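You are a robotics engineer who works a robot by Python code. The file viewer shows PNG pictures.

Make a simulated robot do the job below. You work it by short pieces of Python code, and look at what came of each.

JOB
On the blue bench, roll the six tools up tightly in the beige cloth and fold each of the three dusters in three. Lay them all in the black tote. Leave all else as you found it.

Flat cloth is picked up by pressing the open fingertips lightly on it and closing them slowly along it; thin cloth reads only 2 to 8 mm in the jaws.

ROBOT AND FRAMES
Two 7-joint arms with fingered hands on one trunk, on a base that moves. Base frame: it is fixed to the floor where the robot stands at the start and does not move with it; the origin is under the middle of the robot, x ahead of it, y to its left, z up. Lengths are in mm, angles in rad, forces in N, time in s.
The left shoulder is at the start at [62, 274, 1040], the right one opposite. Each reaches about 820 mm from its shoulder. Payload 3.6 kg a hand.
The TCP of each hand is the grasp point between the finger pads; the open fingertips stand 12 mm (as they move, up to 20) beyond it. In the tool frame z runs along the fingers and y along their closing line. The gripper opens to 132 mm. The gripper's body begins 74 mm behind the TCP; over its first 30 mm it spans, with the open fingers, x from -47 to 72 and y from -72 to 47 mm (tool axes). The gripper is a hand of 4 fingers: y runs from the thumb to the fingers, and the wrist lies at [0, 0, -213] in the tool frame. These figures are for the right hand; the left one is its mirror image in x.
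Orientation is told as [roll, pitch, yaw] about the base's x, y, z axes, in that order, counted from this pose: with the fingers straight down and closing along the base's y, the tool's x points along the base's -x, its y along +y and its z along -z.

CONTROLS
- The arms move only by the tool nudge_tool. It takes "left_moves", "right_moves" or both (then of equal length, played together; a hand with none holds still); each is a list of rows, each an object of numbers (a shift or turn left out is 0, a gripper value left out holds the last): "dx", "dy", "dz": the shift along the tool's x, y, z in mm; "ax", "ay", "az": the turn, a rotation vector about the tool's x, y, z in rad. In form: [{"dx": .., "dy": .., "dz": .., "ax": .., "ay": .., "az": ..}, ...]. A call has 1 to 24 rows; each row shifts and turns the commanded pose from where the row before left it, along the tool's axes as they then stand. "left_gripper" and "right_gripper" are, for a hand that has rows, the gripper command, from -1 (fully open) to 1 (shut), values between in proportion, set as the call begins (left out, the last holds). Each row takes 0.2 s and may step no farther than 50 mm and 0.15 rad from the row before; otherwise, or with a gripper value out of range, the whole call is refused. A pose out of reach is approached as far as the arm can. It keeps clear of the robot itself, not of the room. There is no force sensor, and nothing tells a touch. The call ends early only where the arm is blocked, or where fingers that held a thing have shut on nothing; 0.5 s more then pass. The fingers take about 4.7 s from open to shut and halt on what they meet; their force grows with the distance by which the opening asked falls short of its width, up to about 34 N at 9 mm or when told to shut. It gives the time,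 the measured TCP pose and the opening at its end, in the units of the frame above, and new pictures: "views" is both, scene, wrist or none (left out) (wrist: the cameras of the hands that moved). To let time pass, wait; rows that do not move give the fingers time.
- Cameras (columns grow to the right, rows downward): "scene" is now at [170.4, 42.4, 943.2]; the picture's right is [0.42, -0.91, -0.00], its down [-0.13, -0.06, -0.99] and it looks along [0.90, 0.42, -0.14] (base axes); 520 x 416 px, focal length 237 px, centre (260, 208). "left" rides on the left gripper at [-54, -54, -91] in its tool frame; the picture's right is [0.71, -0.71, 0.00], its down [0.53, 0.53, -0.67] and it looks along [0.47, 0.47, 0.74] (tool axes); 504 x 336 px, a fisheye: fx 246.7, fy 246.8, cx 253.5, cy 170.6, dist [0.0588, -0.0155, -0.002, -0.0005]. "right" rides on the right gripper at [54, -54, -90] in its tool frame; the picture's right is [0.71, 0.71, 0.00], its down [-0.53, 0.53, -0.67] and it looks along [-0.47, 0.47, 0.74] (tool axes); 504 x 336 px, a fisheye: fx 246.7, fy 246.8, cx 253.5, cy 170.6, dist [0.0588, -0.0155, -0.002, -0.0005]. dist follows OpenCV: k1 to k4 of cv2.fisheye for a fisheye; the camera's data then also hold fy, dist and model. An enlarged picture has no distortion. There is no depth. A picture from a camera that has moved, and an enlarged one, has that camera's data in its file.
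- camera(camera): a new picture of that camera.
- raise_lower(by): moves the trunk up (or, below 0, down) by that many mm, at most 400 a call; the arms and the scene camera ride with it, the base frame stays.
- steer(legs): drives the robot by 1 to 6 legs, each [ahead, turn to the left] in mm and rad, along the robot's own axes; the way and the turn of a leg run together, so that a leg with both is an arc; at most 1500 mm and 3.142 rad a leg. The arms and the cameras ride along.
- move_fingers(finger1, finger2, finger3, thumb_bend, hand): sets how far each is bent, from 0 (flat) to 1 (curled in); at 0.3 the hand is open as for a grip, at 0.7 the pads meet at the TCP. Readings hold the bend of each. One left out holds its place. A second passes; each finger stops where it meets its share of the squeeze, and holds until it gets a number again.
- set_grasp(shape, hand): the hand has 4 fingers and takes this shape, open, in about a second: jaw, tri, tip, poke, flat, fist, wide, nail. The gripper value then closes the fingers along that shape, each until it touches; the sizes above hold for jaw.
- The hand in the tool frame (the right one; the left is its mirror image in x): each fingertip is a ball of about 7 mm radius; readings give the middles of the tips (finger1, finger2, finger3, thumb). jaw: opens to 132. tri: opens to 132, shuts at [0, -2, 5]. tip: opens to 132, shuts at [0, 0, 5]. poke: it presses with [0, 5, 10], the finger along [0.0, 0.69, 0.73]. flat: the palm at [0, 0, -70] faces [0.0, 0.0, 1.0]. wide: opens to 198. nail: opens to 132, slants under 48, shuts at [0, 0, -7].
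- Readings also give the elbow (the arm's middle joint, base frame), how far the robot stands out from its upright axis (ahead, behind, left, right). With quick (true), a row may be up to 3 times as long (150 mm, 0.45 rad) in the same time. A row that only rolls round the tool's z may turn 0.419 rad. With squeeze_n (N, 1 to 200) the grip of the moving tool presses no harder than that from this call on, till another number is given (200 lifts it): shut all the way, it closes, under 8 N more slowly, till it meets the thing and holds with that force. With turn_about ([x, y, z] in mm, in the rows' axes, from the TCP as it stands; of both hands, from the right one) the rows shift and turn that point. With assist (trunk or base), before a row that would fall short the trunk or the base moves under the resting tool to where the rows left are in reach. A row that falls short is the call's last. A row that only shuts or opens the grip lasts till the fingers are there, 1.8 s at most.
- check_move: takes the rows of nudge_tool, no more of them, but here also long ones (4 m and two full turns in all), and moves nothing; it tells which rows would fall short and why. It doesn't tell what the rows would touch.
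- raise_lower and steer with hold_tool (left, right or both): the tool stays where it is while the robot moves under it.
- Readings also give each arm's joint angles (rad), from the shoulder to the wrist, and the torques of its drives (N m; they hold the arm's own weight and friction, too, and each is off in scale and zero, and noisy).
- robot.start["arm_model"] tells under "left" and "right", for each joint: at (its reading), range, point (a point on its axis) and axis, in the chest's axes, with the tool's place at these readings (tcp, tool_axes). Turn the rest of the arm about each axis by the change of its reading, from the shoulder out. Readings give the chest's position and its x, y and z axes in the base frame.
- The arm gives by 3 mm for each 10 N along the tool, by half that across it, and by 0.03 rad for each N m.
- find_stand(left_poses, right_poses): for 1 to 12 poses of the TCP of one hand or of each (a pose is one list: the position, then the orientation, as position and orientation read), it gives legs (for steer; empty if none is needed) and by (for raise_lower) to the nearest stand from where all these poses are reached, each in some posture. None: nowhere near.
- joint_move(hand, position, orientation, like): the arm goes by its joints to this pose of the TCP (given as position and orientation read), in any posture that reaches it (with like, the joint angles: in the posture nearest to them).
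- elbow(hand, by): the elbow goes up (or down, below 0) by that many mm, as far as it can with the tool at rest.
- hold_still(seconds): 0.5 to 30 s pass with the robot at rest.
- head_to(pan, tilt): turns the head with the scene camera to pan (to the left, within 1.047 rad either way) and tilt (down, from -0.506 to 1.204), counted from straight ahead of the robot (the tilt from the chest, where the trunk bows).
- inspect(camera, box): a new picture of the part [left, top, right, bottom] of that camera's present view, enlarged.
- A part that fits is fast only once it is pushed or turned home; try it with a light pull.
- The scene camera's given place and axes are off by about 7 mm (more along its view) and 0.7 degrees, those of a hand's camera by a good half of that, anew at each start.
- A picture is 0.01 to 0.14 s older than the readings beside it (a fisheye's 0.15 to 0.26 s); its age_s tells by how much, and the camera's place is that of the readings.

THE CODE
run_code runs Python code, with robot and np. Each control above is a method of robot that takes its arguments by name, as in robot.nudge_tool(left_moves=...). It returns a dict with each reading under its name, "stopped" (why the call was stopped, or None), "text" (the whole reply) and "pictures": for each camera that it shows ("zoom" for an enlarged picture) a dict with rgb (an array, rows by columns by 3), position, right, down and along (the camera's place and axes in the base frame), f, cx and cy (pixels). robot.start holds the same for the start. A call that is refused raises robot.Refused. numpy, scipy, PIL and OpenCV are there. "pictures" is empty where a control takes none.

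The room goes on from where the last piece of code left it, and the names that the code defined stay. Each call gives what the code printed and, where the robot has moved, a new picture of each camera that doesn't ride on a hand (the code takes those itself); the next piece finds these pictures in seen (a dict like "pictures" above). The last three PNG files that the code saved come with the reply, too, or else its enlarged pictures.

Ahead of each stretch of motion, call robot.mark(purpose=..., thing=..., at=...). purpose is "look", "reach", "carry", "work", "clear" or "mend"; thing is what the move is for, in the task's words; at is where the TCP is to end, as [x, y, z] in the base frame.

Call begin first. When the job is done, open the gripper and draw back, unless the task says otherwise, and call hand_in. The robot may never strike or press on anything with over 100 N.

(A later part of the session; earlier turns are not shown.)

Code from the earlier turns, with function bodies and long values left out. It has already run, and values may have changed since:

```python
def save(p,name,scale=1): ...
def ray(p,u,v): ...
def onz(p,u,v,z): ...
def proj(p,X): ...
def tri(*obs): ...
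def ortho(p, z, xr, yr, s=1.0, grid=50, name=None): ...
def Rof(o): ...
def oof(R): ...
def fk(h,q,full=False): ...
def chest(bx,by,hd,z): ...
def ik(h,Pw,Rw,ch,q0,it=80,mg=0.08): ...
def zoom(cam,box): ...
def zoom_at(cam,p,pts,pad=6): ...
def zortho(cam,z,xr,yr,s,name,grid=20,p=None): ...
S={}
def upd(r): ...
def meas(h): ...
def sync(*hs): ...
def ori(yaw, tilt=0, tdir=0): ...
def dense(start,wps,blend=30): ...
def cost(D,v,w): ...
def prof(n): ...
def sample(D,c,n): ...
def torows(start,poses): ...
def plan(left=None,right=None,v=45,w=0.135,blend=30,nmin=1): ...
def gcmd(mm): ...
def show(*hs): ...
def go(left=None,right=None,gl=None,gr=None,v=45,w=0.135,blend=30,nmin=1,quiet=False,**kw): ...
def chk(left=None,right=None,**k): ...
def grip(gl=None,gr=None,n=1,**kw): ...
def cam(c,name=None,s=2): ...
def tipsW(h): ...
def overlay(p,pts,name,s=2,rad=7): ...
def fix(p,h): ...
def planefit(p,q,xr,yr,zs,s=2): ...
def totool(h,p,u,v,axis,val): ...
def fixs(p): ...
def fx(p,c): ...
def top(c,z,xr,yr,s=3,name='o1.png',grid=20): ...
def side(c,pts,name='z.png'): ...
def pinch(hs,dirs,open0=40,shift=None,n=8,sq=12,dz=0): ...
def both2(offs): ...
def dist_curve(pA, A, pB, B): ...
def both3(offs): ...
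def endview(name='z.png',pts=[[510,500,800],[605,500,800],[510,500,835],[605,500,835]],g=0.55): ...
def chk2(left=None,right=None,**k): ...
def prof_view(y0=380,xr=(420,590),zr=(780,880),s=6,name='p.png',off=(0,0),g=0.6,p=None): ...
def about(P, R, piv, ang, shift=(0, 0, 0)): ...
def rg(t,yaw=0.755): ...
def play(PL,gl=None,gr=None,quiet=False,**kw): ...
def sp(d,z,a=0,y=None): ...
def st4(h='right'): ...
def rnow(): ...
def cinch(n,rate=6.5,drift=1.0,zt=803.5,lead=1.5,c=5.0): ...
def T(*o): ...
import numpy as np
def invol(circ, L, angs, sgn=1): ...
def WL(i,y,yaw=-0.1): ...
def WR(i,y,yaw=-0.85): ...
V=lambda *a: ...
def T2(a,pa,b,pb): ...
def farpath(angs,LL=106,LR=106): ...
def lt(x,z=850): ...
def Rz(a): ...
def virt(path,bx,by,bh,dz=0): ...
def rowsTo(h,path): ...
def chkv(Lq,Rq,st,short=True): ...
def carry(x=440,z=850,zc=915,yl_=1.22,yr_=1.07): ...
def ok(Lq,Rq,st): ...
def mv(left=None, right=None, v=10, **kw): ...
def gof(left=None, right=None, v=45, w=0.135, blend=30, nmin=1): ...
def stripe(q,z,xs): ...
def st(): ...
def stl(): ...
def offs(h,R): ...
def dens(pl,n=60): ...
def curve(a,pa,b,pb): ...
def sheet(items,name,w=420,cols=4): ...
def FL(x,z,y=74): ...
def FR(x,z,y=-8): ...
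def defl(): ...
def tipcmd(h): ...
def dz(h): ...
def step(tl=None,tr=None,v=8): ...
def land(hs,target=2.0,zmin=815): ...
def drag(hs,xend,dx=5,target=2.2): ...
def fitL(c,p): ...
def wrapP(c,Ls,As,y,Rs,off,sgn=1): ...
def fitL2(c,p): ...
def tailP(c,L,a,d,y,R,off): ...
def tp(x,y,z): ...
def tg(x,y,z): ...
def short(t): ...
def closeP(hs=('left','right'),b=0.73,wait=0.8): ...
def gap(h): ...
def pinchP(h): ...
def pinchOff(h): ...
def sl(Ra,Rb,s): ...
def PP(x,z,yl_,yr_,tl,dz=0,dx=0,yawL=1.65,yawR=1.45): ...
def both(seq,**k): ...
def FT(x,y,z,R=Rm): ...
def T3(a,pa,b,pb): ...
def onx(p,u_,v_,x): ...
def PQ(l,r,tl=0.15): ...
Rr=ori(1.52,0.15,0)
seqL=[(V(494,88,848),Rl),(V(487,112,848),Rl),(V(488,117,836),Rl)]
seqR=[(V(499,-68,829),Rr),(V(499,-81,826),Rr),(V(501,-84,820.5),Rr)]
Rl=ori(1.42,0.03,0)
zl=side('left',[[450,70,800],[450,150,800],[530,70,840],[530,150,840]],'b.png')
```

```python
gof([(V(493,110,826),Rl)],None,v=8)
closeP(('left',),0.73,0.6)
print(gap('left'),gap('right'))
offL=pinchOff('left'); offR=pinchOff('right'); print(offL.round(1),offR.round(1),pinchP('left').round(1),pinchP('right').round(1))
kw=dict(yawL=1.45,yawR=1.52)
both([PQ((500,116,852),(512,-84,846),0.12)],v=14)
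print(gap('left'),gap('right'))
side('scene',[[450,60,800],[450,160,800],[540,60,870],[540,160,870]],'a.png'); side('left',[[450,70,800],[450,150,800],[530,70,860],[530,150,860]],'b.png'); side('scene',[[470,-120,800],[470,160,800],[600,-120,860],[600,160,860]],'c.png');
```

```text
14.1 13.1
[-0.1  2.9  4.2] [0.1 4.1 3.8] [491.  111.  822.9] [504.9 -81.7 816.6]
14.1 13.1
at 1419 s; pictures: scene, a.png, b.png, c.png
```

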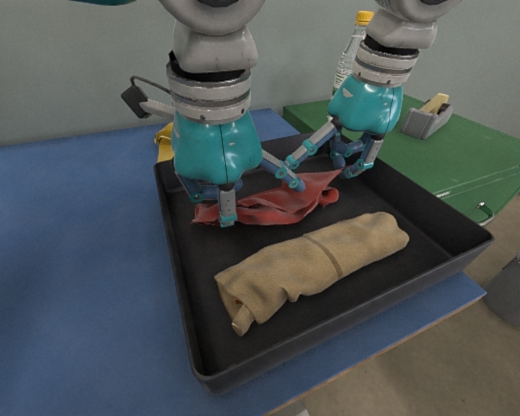

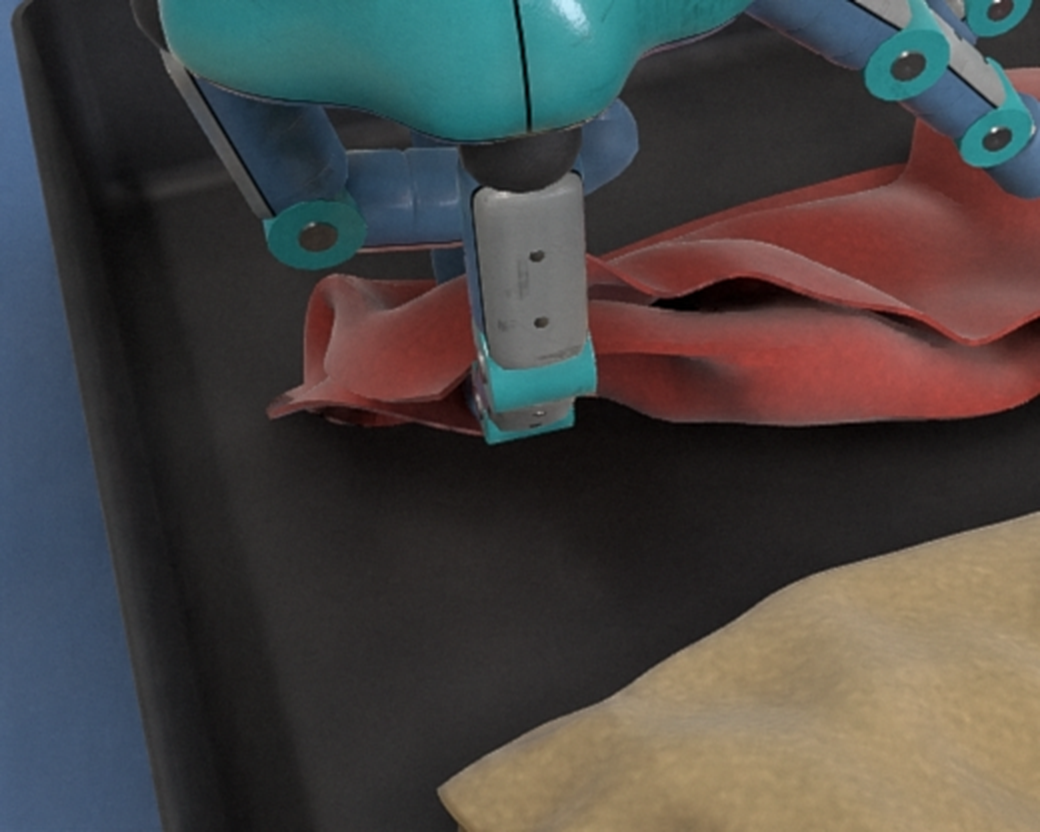

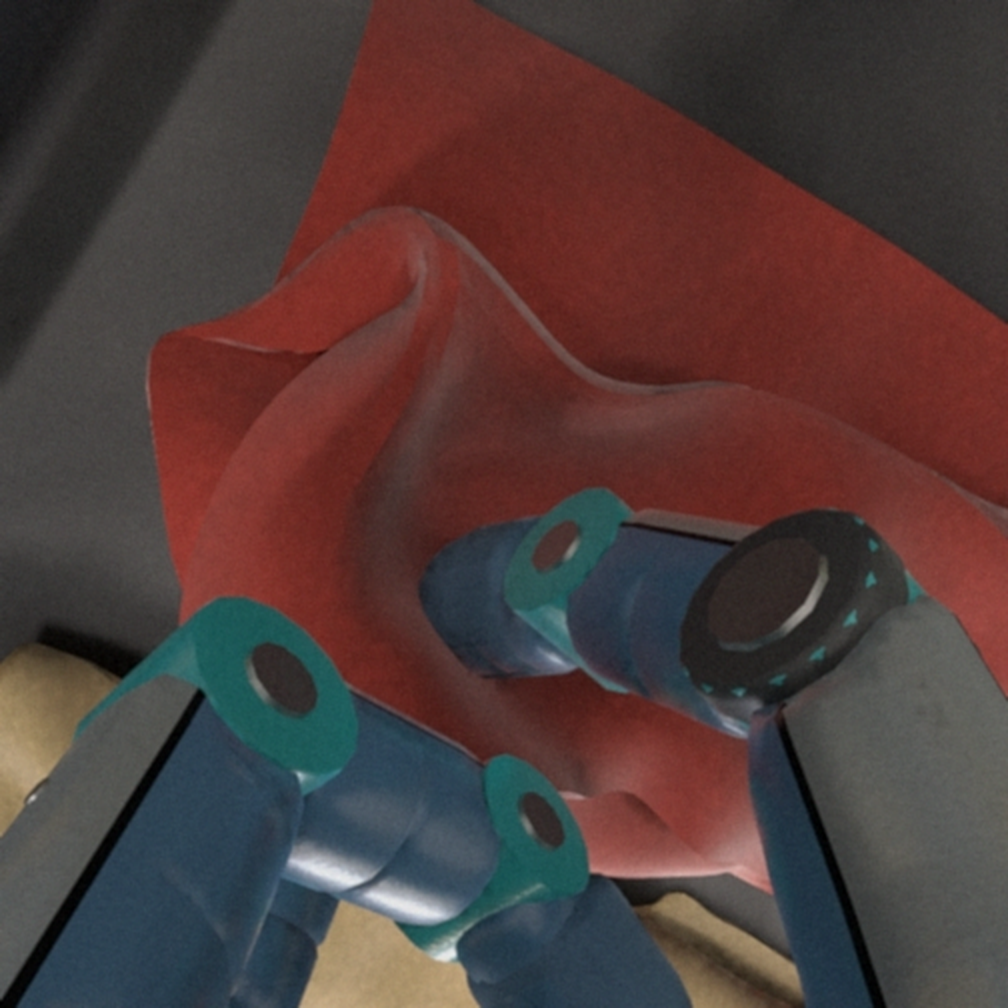

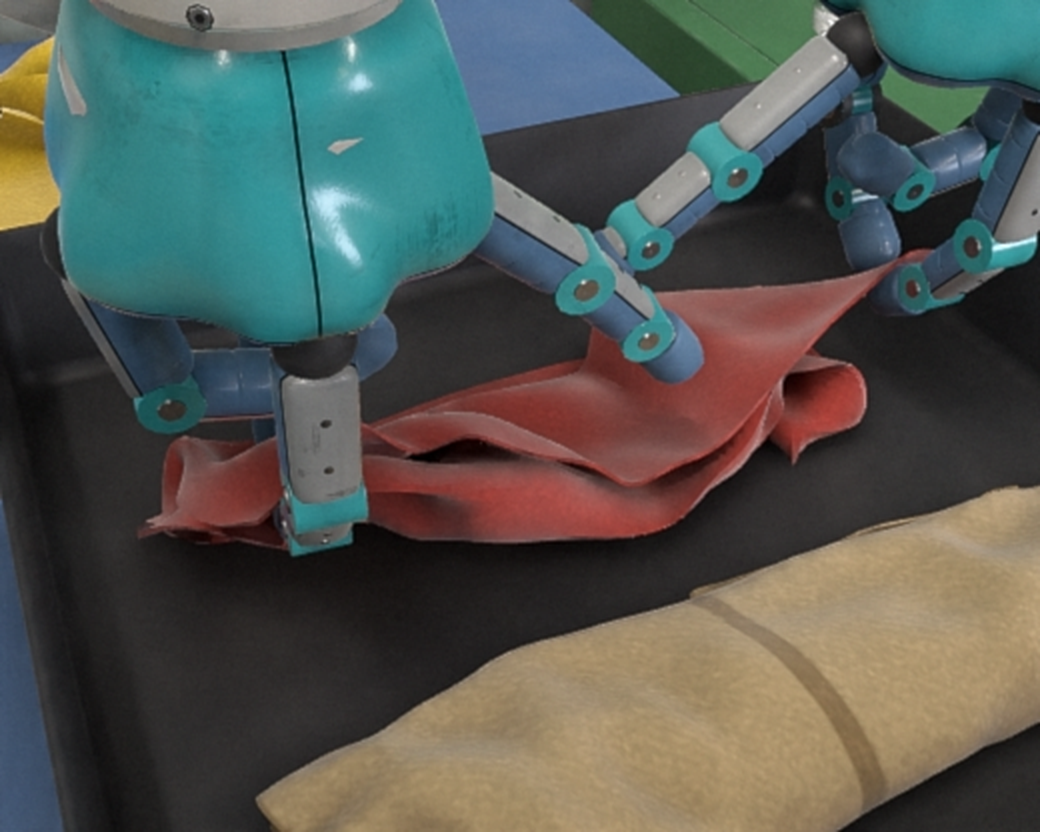

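```python
both([PQ((503,116,858),(512,-84,848),0.32)],v=10)
upd(robot.move_fingers(thumb_bend=0.64,hand='left'))
print(gap('left'),gap('right')); stl()
side('scene',[[450,60,800],[450,160,800],[540,60,870],[540,160,870]],'a.png'); side('left',[[450,70,800],[450,150,800],[530,70,860],[530,150,860]],'b.png');
```

```text
15.7 13.1
L cmd [503.9 115.3 861.4] err [0.8 0.1 1.5] [1.0, 0.72, 0.0, 0.65] [[503.0, 116.0, 859.0], [517.0, 114.0, 865.0]]
at 1421 s; pictures: scene, a.png, b.png
```

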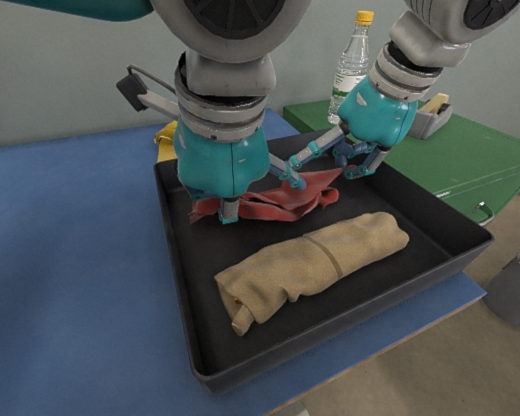

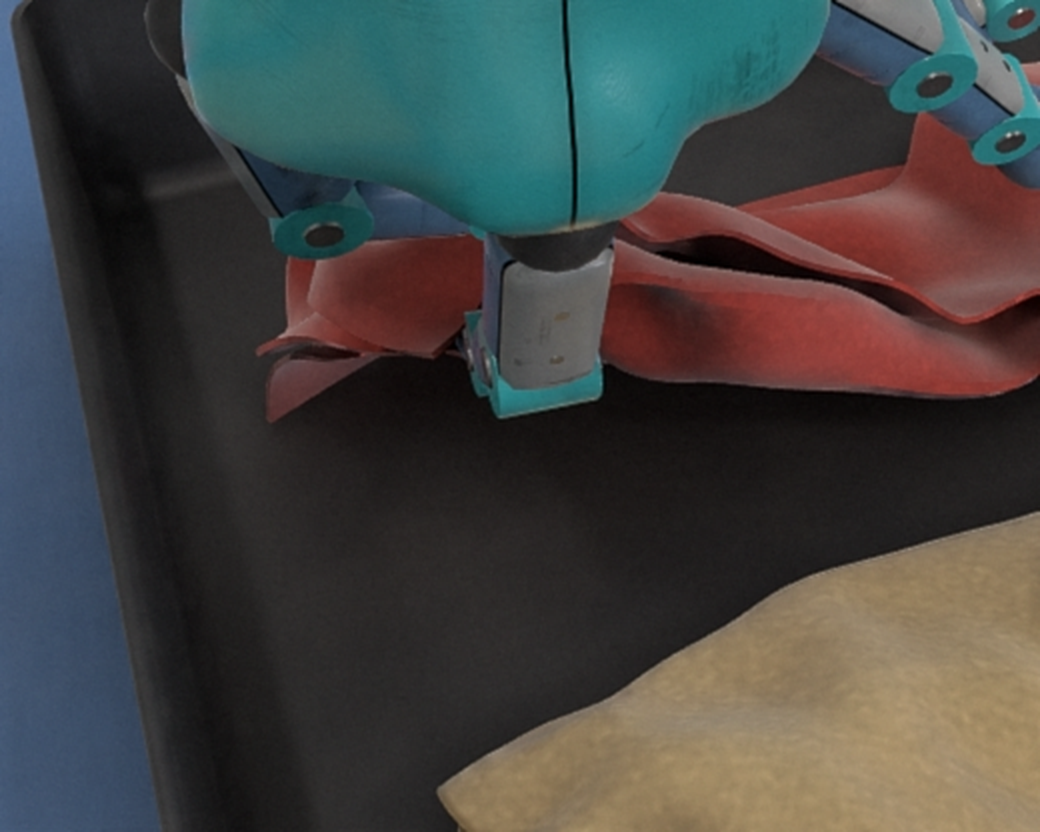

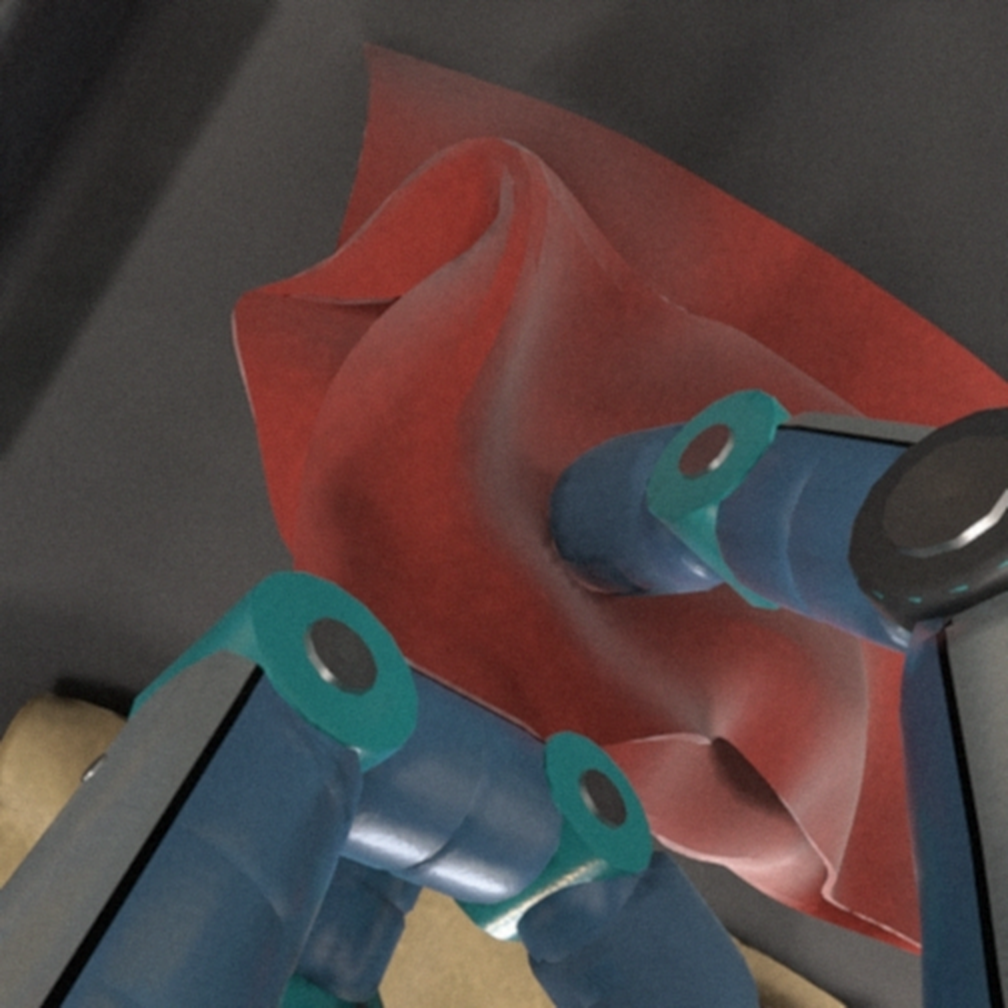

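```python
upd(robot.move_fingers(thumb_bend=0.59,hand='left'))
print(gap('left'),gap('right')); stl()
side('scene',[[450,60,800],[450,160,800],[540,60,870],[540,160,870]],'a.png'); side('left',[[450,70,800],[450,150,800],[530,70,860],[530,150,860]],'b.png');
```

```text
23.4 13.1
L cmd [503.9 115.3 861.4] err [0.9 0.1 1.6] [1.0, 0.73, 0.0, 0.6] [[502.0, 116.0, 860.0], [525.0, 113.0, 866.0]]
at 1422 s; pictures: scene, a.png, b.png
```

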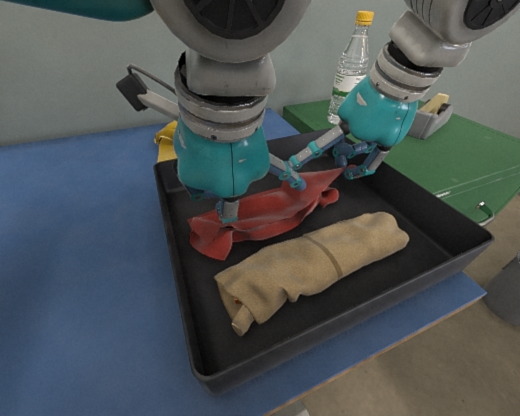

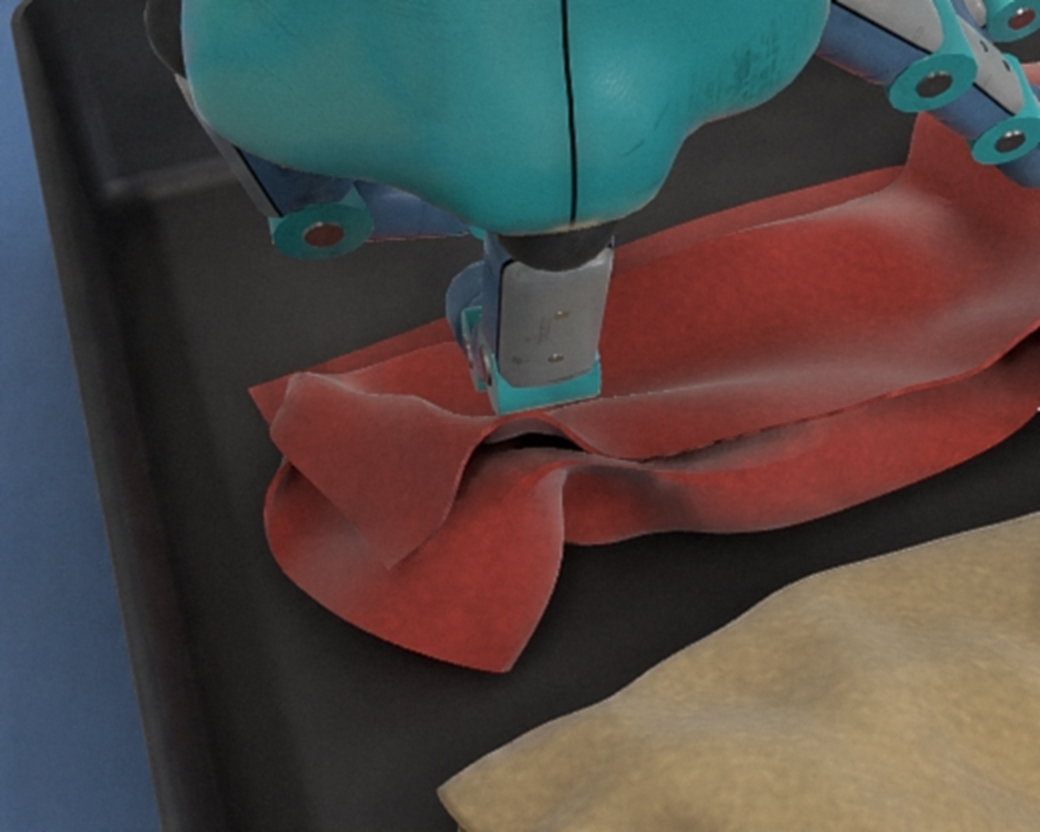

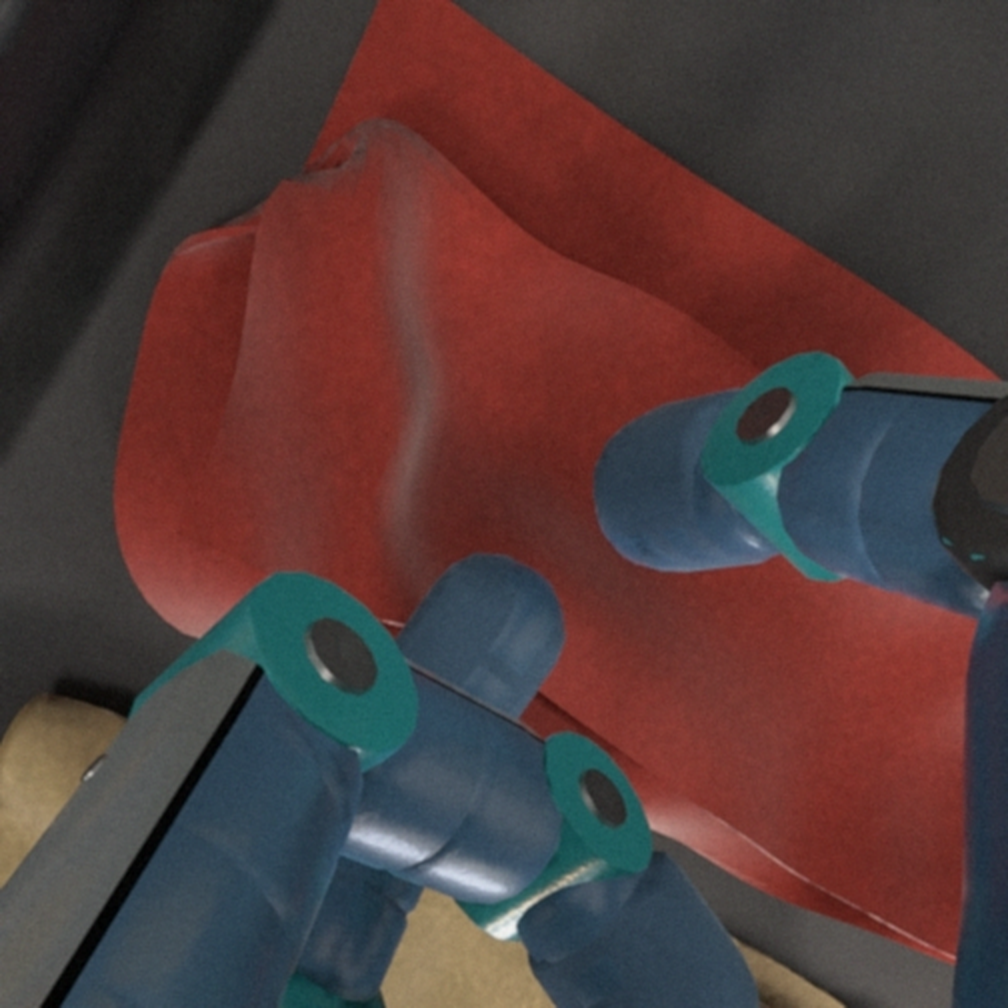

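```python
zs=side('scene',[[460,80,800],[460,160,800],[530,80,840],[530,160,840]],'a.png'); p=fx(cam('left'),'left'); q=zoom_at('left',p,[[470,90,810],[470,150,810],[520,90,825],[520,150,825]])
a=q['rgb'].astype(float); g=a[...,0]; lo,hi=np.percentile(g,[20,99]); q2=dict(q); q2['rgb']=np.repeat(np.clip((g-lo)/(hi-lo)*255,0,255)[...,None],3,2).astype(np.uint8); save(q2,'b.png',2); zl=fx(q,'left')
zr=side('right',[[460,80,800],[460,160,800],[530,80,840],[530,160,840]],'c.png')
```

```text
at 1422 s; pictures: a.png, b.png, c.png
```

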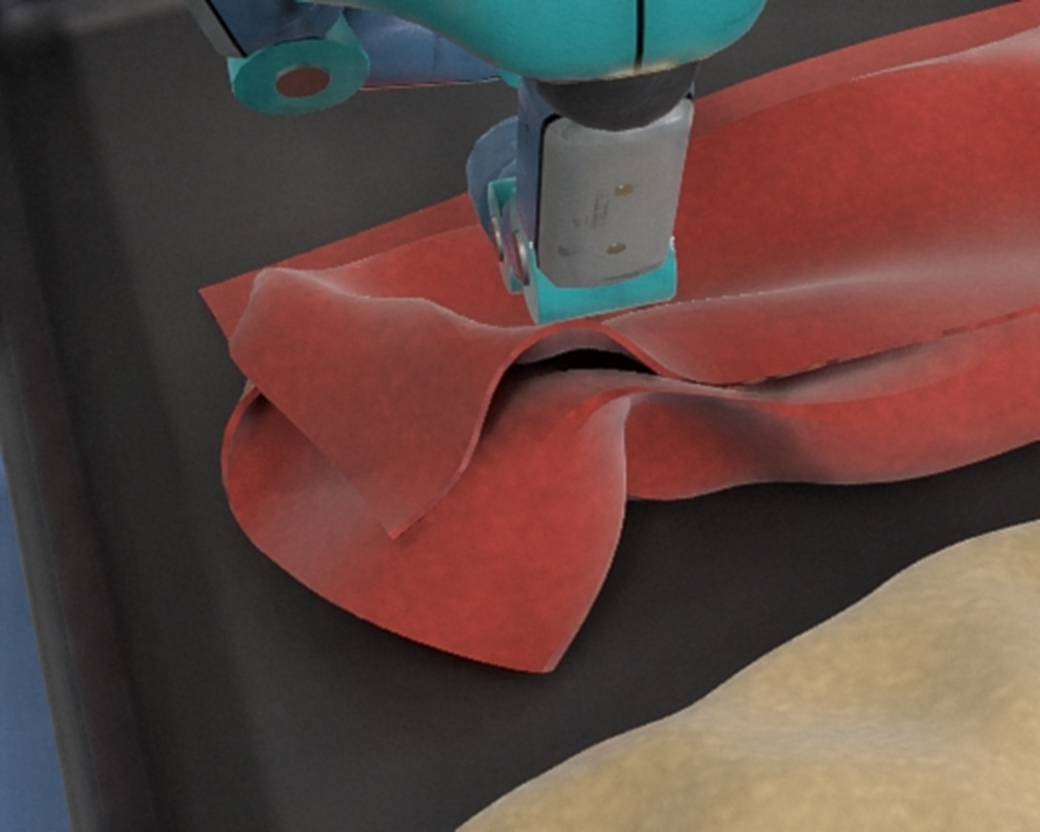

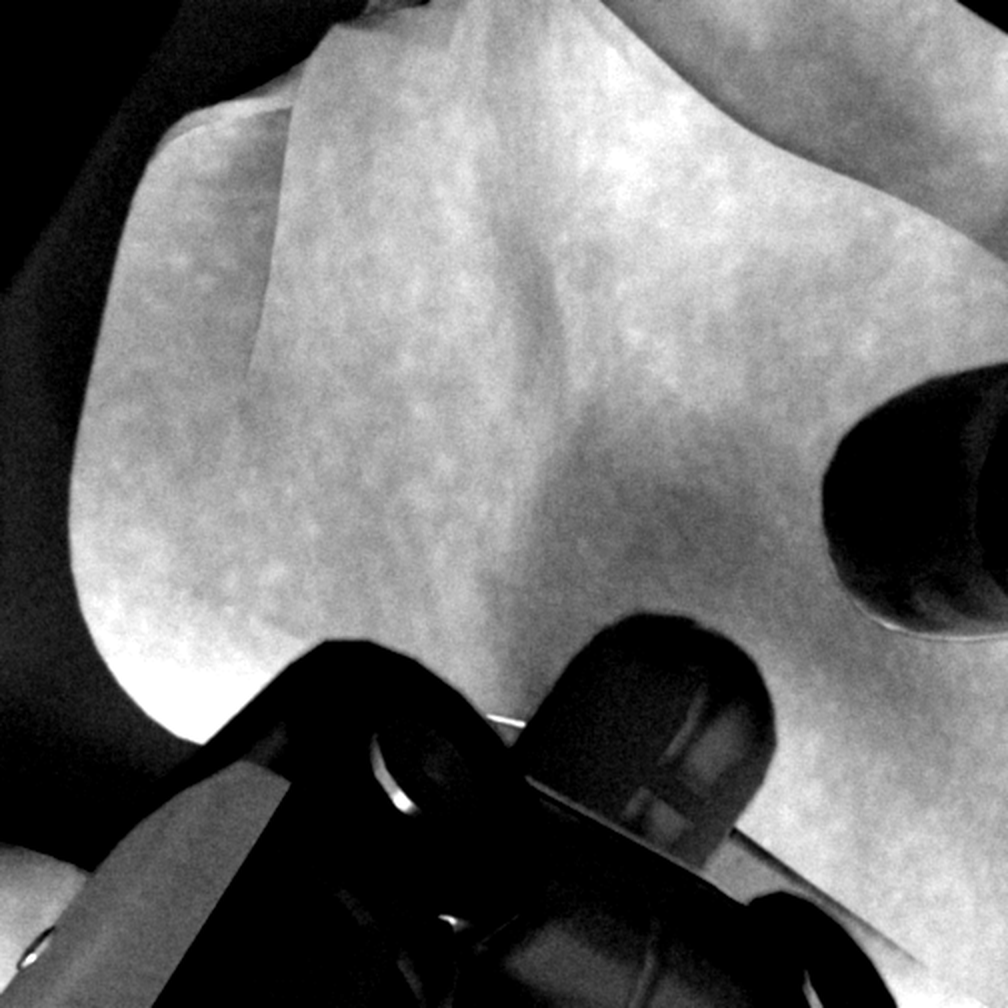

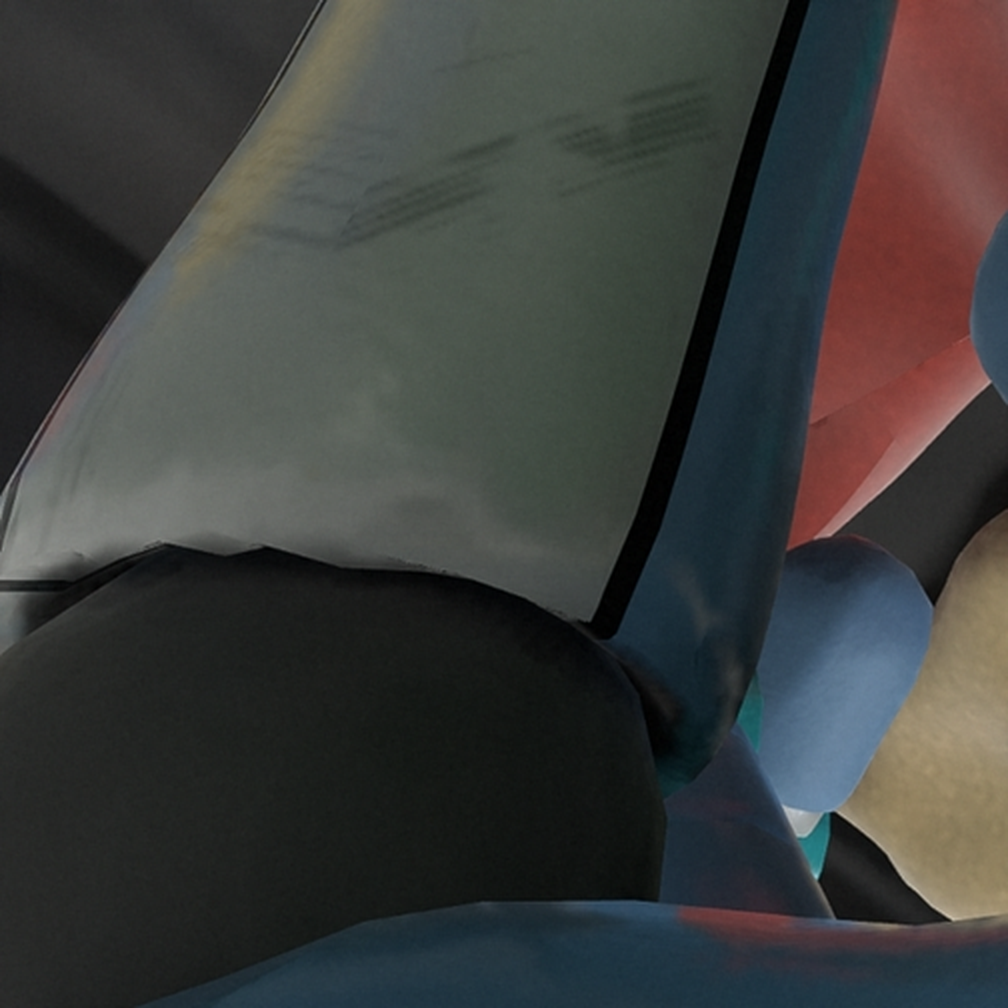

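```python
print('corner',T2(zs,(392,538),zl,(200,590)))
curve(zs,[(465,465),(490,400),(520,345),(570,322),(620,338),(660,372),(760,383)],zl,[(200,590),(310,640),(490,717),(525,724),(735,828),(920,965)])
print('lobe tip',onz(zs,548/2,671/2,804).round(1),'f1 arch',[onx(zs,628/2,400/2,x) for x in (480,490)], [onx(zs,590/2,370/2,x) for x in (495,502)])
print('side',T2(zs,(250,385),zl,(292,105)))
```

```text
corner (array([479.3, 143. , 817.8]), [0.9, 0.9])
(465, 465) [482.2 132.3 823.3] [0.2, 0.2] [313. 641.]
(490, 400) [485.5 126.6 830.5] [0.1, 0.1] [399. 678.]
(520, 345) [488.1 121.  835.9] [0.1, 0.1] [475. 710.]
(570, 322) [489.5 113.4 835.7] [0.1, 0.1] [561. 742.]
(620, 338) [488.3 107.4 830.7] [0.2, 0.2] [598. 760.]
(660, 372) [486.3 102.6 823.6] [0.0, 0.0] [617. 770.]
(760, 383) [484.9  88.4 816. ] [0.1, 0.1] [710. 815.]
lobe tip [460.  130.3 804. ] f1 arch [array([480. , 109.4, 827.6]), array([490. , 106.6, 816. ])] [array([495. , 110.2, 819. ]), array([502. , 108.4, 811.2])]
side (array([517.5, 155.1, 814.2]), [0.9, 0.9])
at 1422 s; pictures: none, as the robot has not moved
```

```python
upd(robot.move_fingers(finger2=0.67,thumb_bend=0.58,hand='left'))
ft=np.array(S['left_fingertips'])[1]; print(ft)
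Rl=ori(1.45,0.3,0)
def FT(x,y,z,R): return (V(x,y,z)-R@ft-V(0.7,0.3,1.5),R)
gof([FT(476,122,850,Rl),FT(475,122,830,Rl),FT(494,122,829.5,Rl),FT(497,123,837,Rl)],None,v=10,blend=4)
stl()
zs=side('scene',[[460,80,800],[460,160,800],[530,80,860],[530,160,860]],'a.png'); zl=side('left',[[470,90,810],[470,150,810],[520,90,845],[520,150,845]],'b.png');
```

```text
[ 0.1 11.7  5. ]
L cmd [505.9 121.4 843.7] err [1.2 0.7 1.5] [1.0, 0.67, 0.0, 0.57] [[497.0, 123.0, 837.0], [535.0, 119.0, 849.0]]
at 1426 s; pictures: scene, a.png, b.png
```

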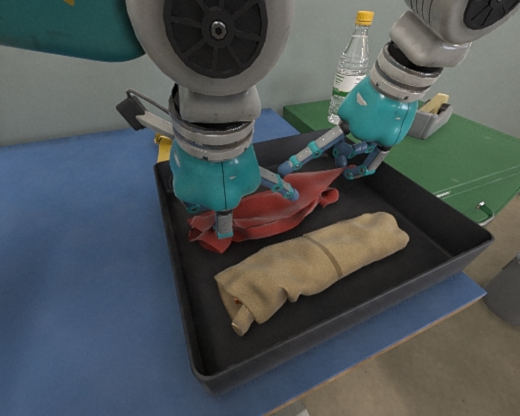

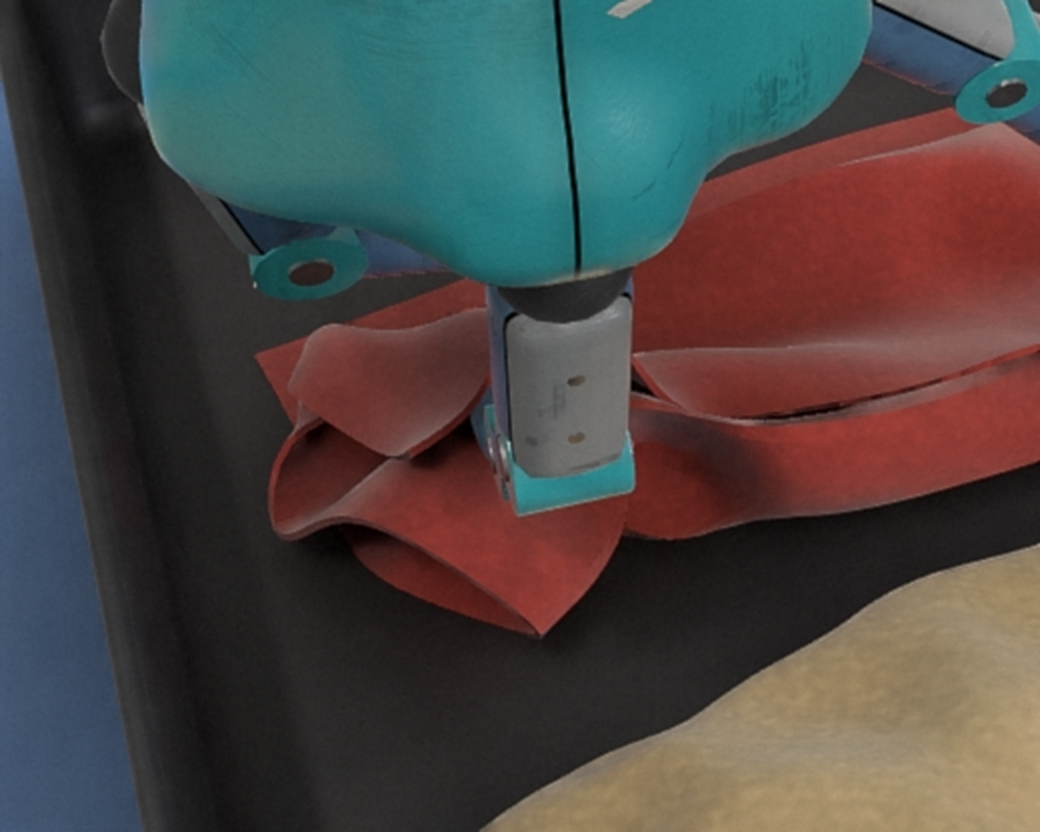

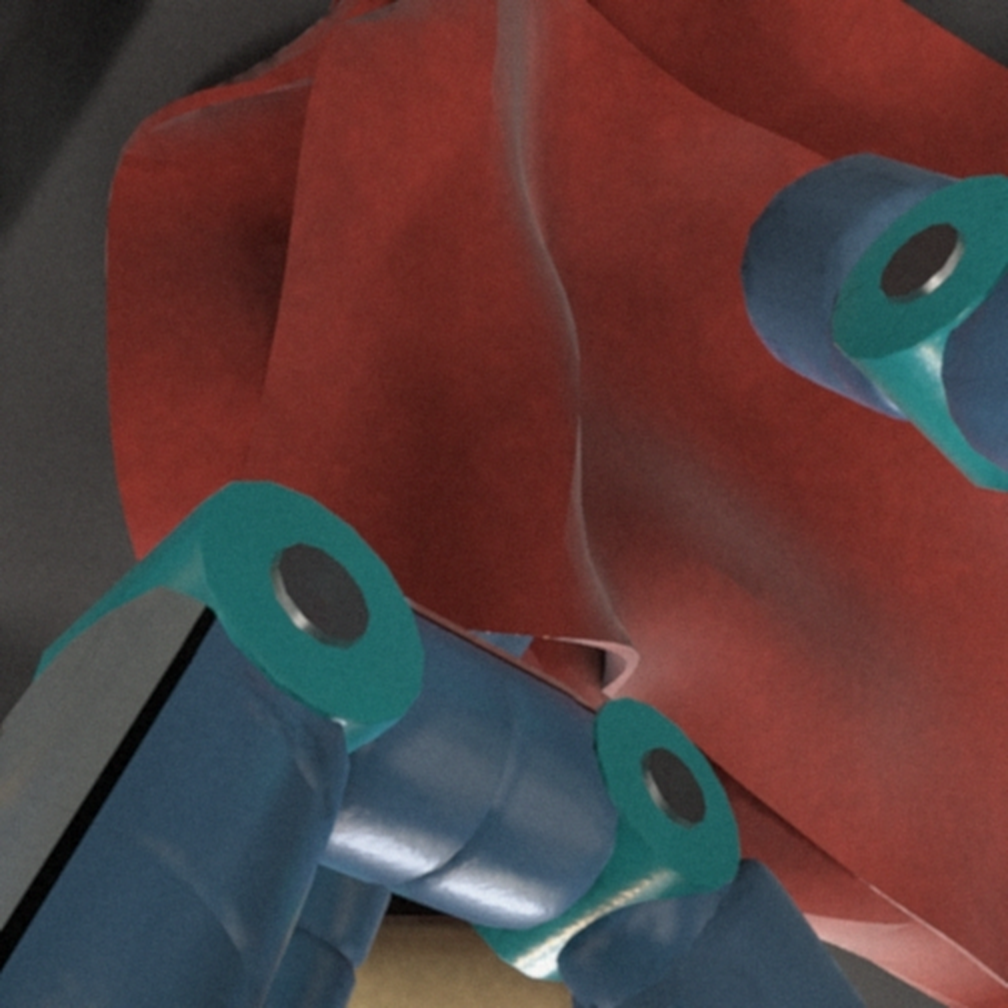

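```python
gof([FT(503,127,839,Rl)],None,v=7)
zl=side('left',[[470,90,810],[470,150,810],[520,90,845],[520,150,845]],'c.png')
upd(robot.move_fingers(thumb_bend=0.74,finger2=0.70,hand='left')); upd(robot.hold_still(seconds=0.6))
print(gap('left'),gap('right')); stl()
zs=side('scene',[[460,80,800],[460,160,800],[530,80,860],[530,160,860]],'a.png'); zl=side('left',[[470,90,810],[470,150,810],[520,90,845],[520,150,845]],'b.png');
```

```text
13.9 13.1
L cmd [511.9 125.4 845.7] err [1.1 0.5 1.7] [1.0, 0.67, 0.0, 0.73] [[505.0, 127.0, 837.0], [515.0, 126.0, 847.0]]
at 1428 s; pictures: scene, c.png, a.png, b.png
```

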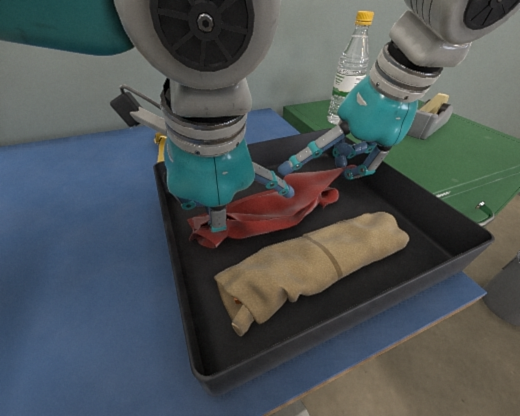

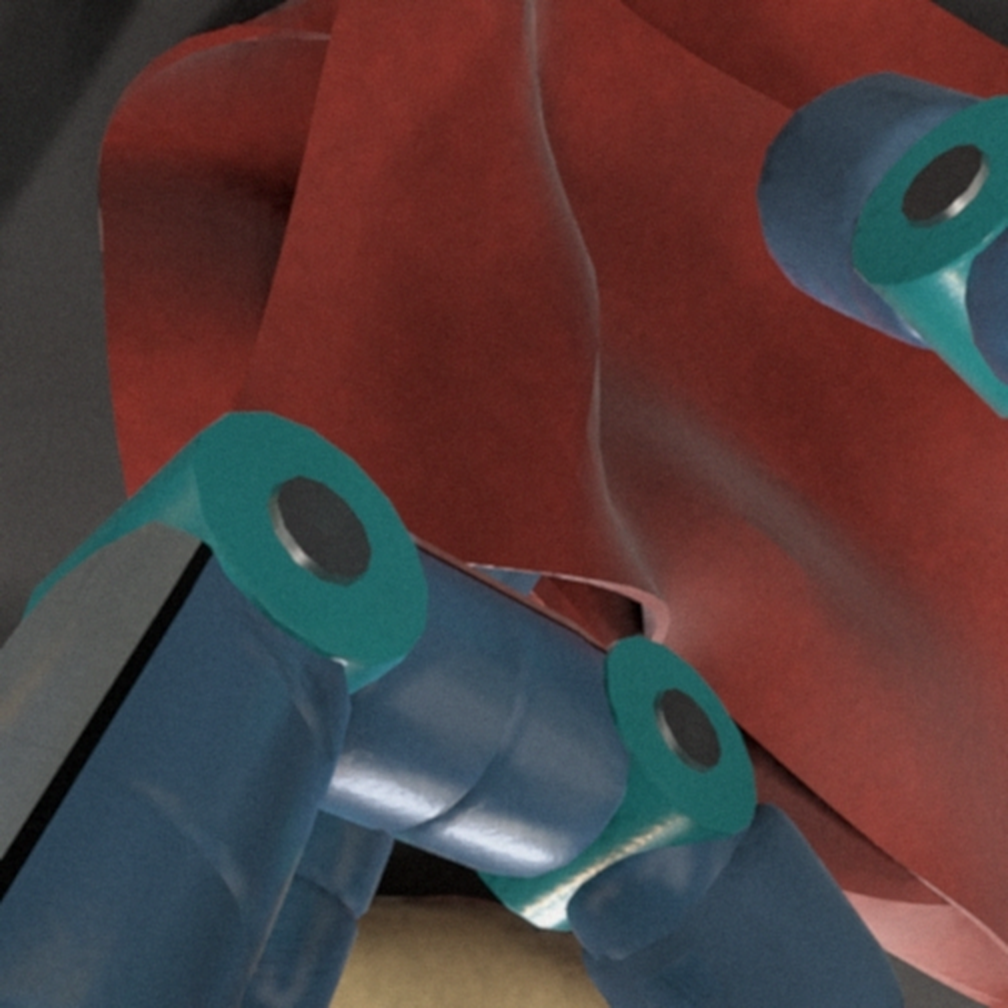

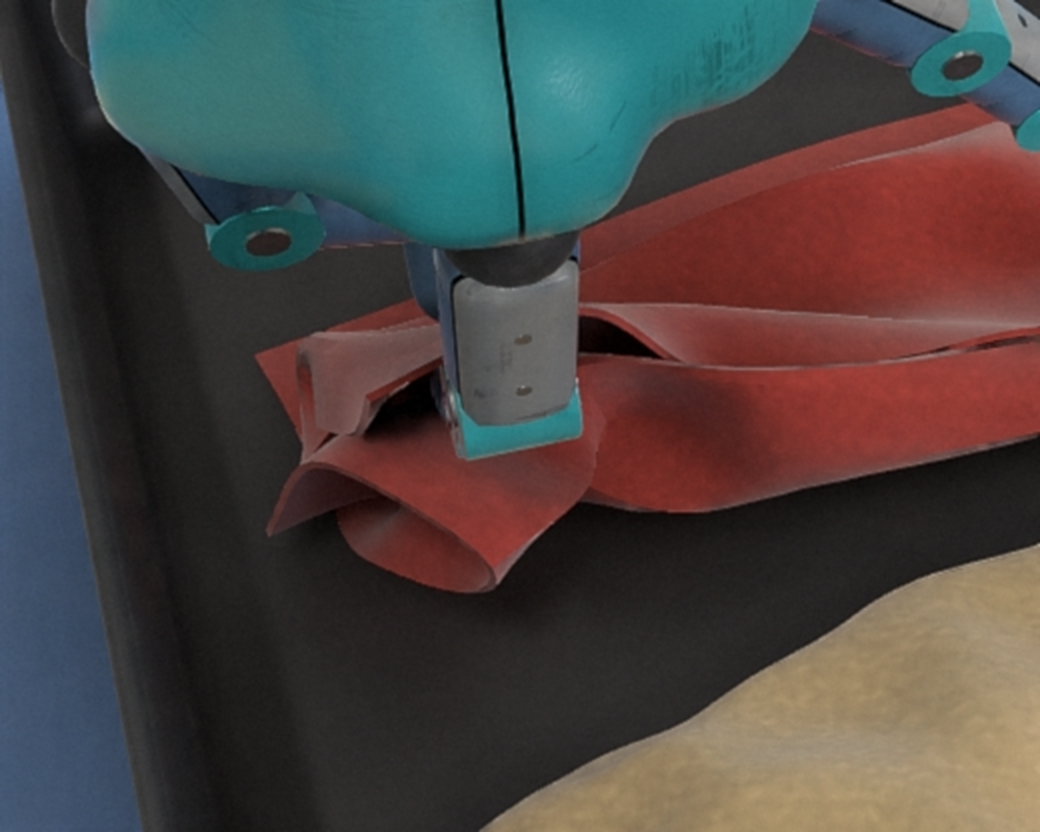

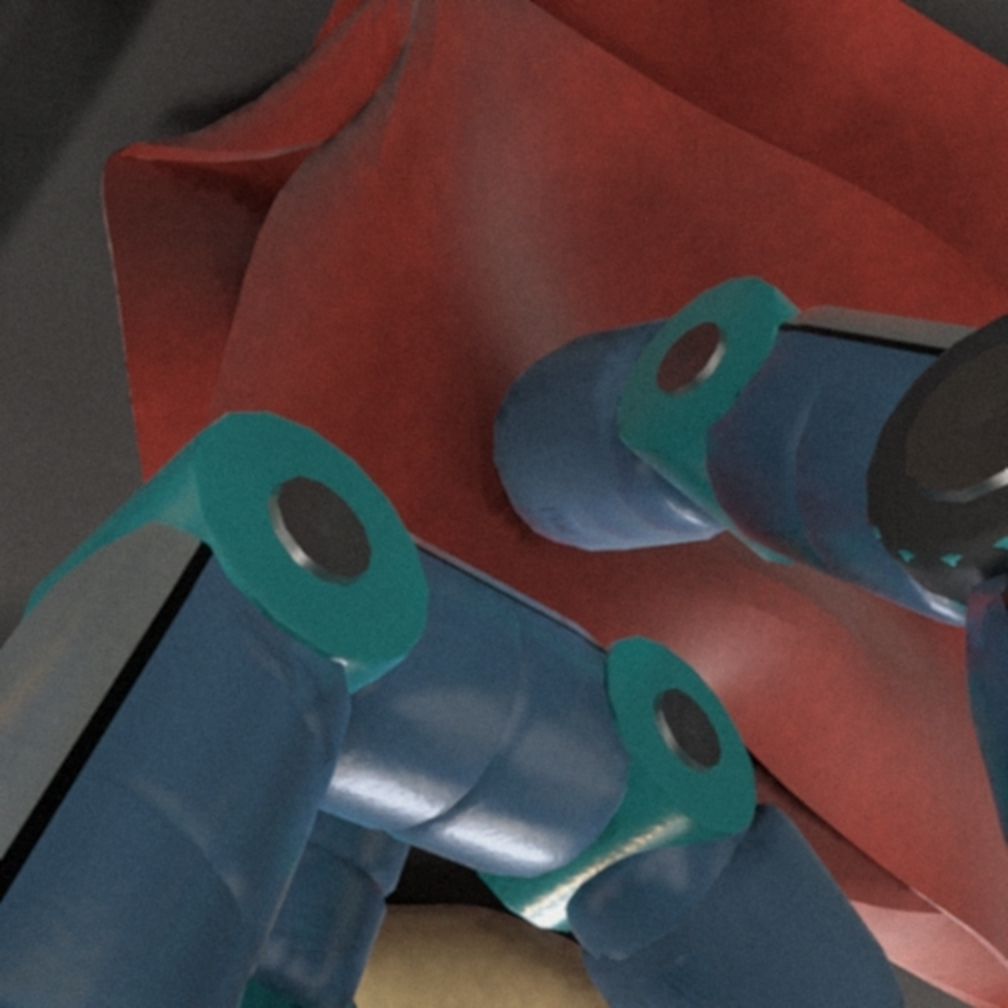

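```python
offL=pinchOff('left'); offR=pinchOff('right'); print(offL.round(1),offR.round(1),pinchP('left').round(1),pinchP('right').round(1))
both([PQ((520,127,890),(520,-86,887),0.3)],v=18)
print(gap('left'),gap('right'))
side('scene',[[450,60,800],[450,160,800],[540,60,900],[540,160,900]],'a.png'); cam('left','b.png'); side('scene',[[470,-120,800],[470,160,800],[600,-120,900],[600,160,900]],'c.png');
```

```text
[-0.3  4.7  4.2] [0.  4.1 3.8] [509.8 126.8 842.1] [512.  -84.4 848.3]
13.1 13.1
at 1430 s; pictures: scene, a.png, b.png, c.png
```

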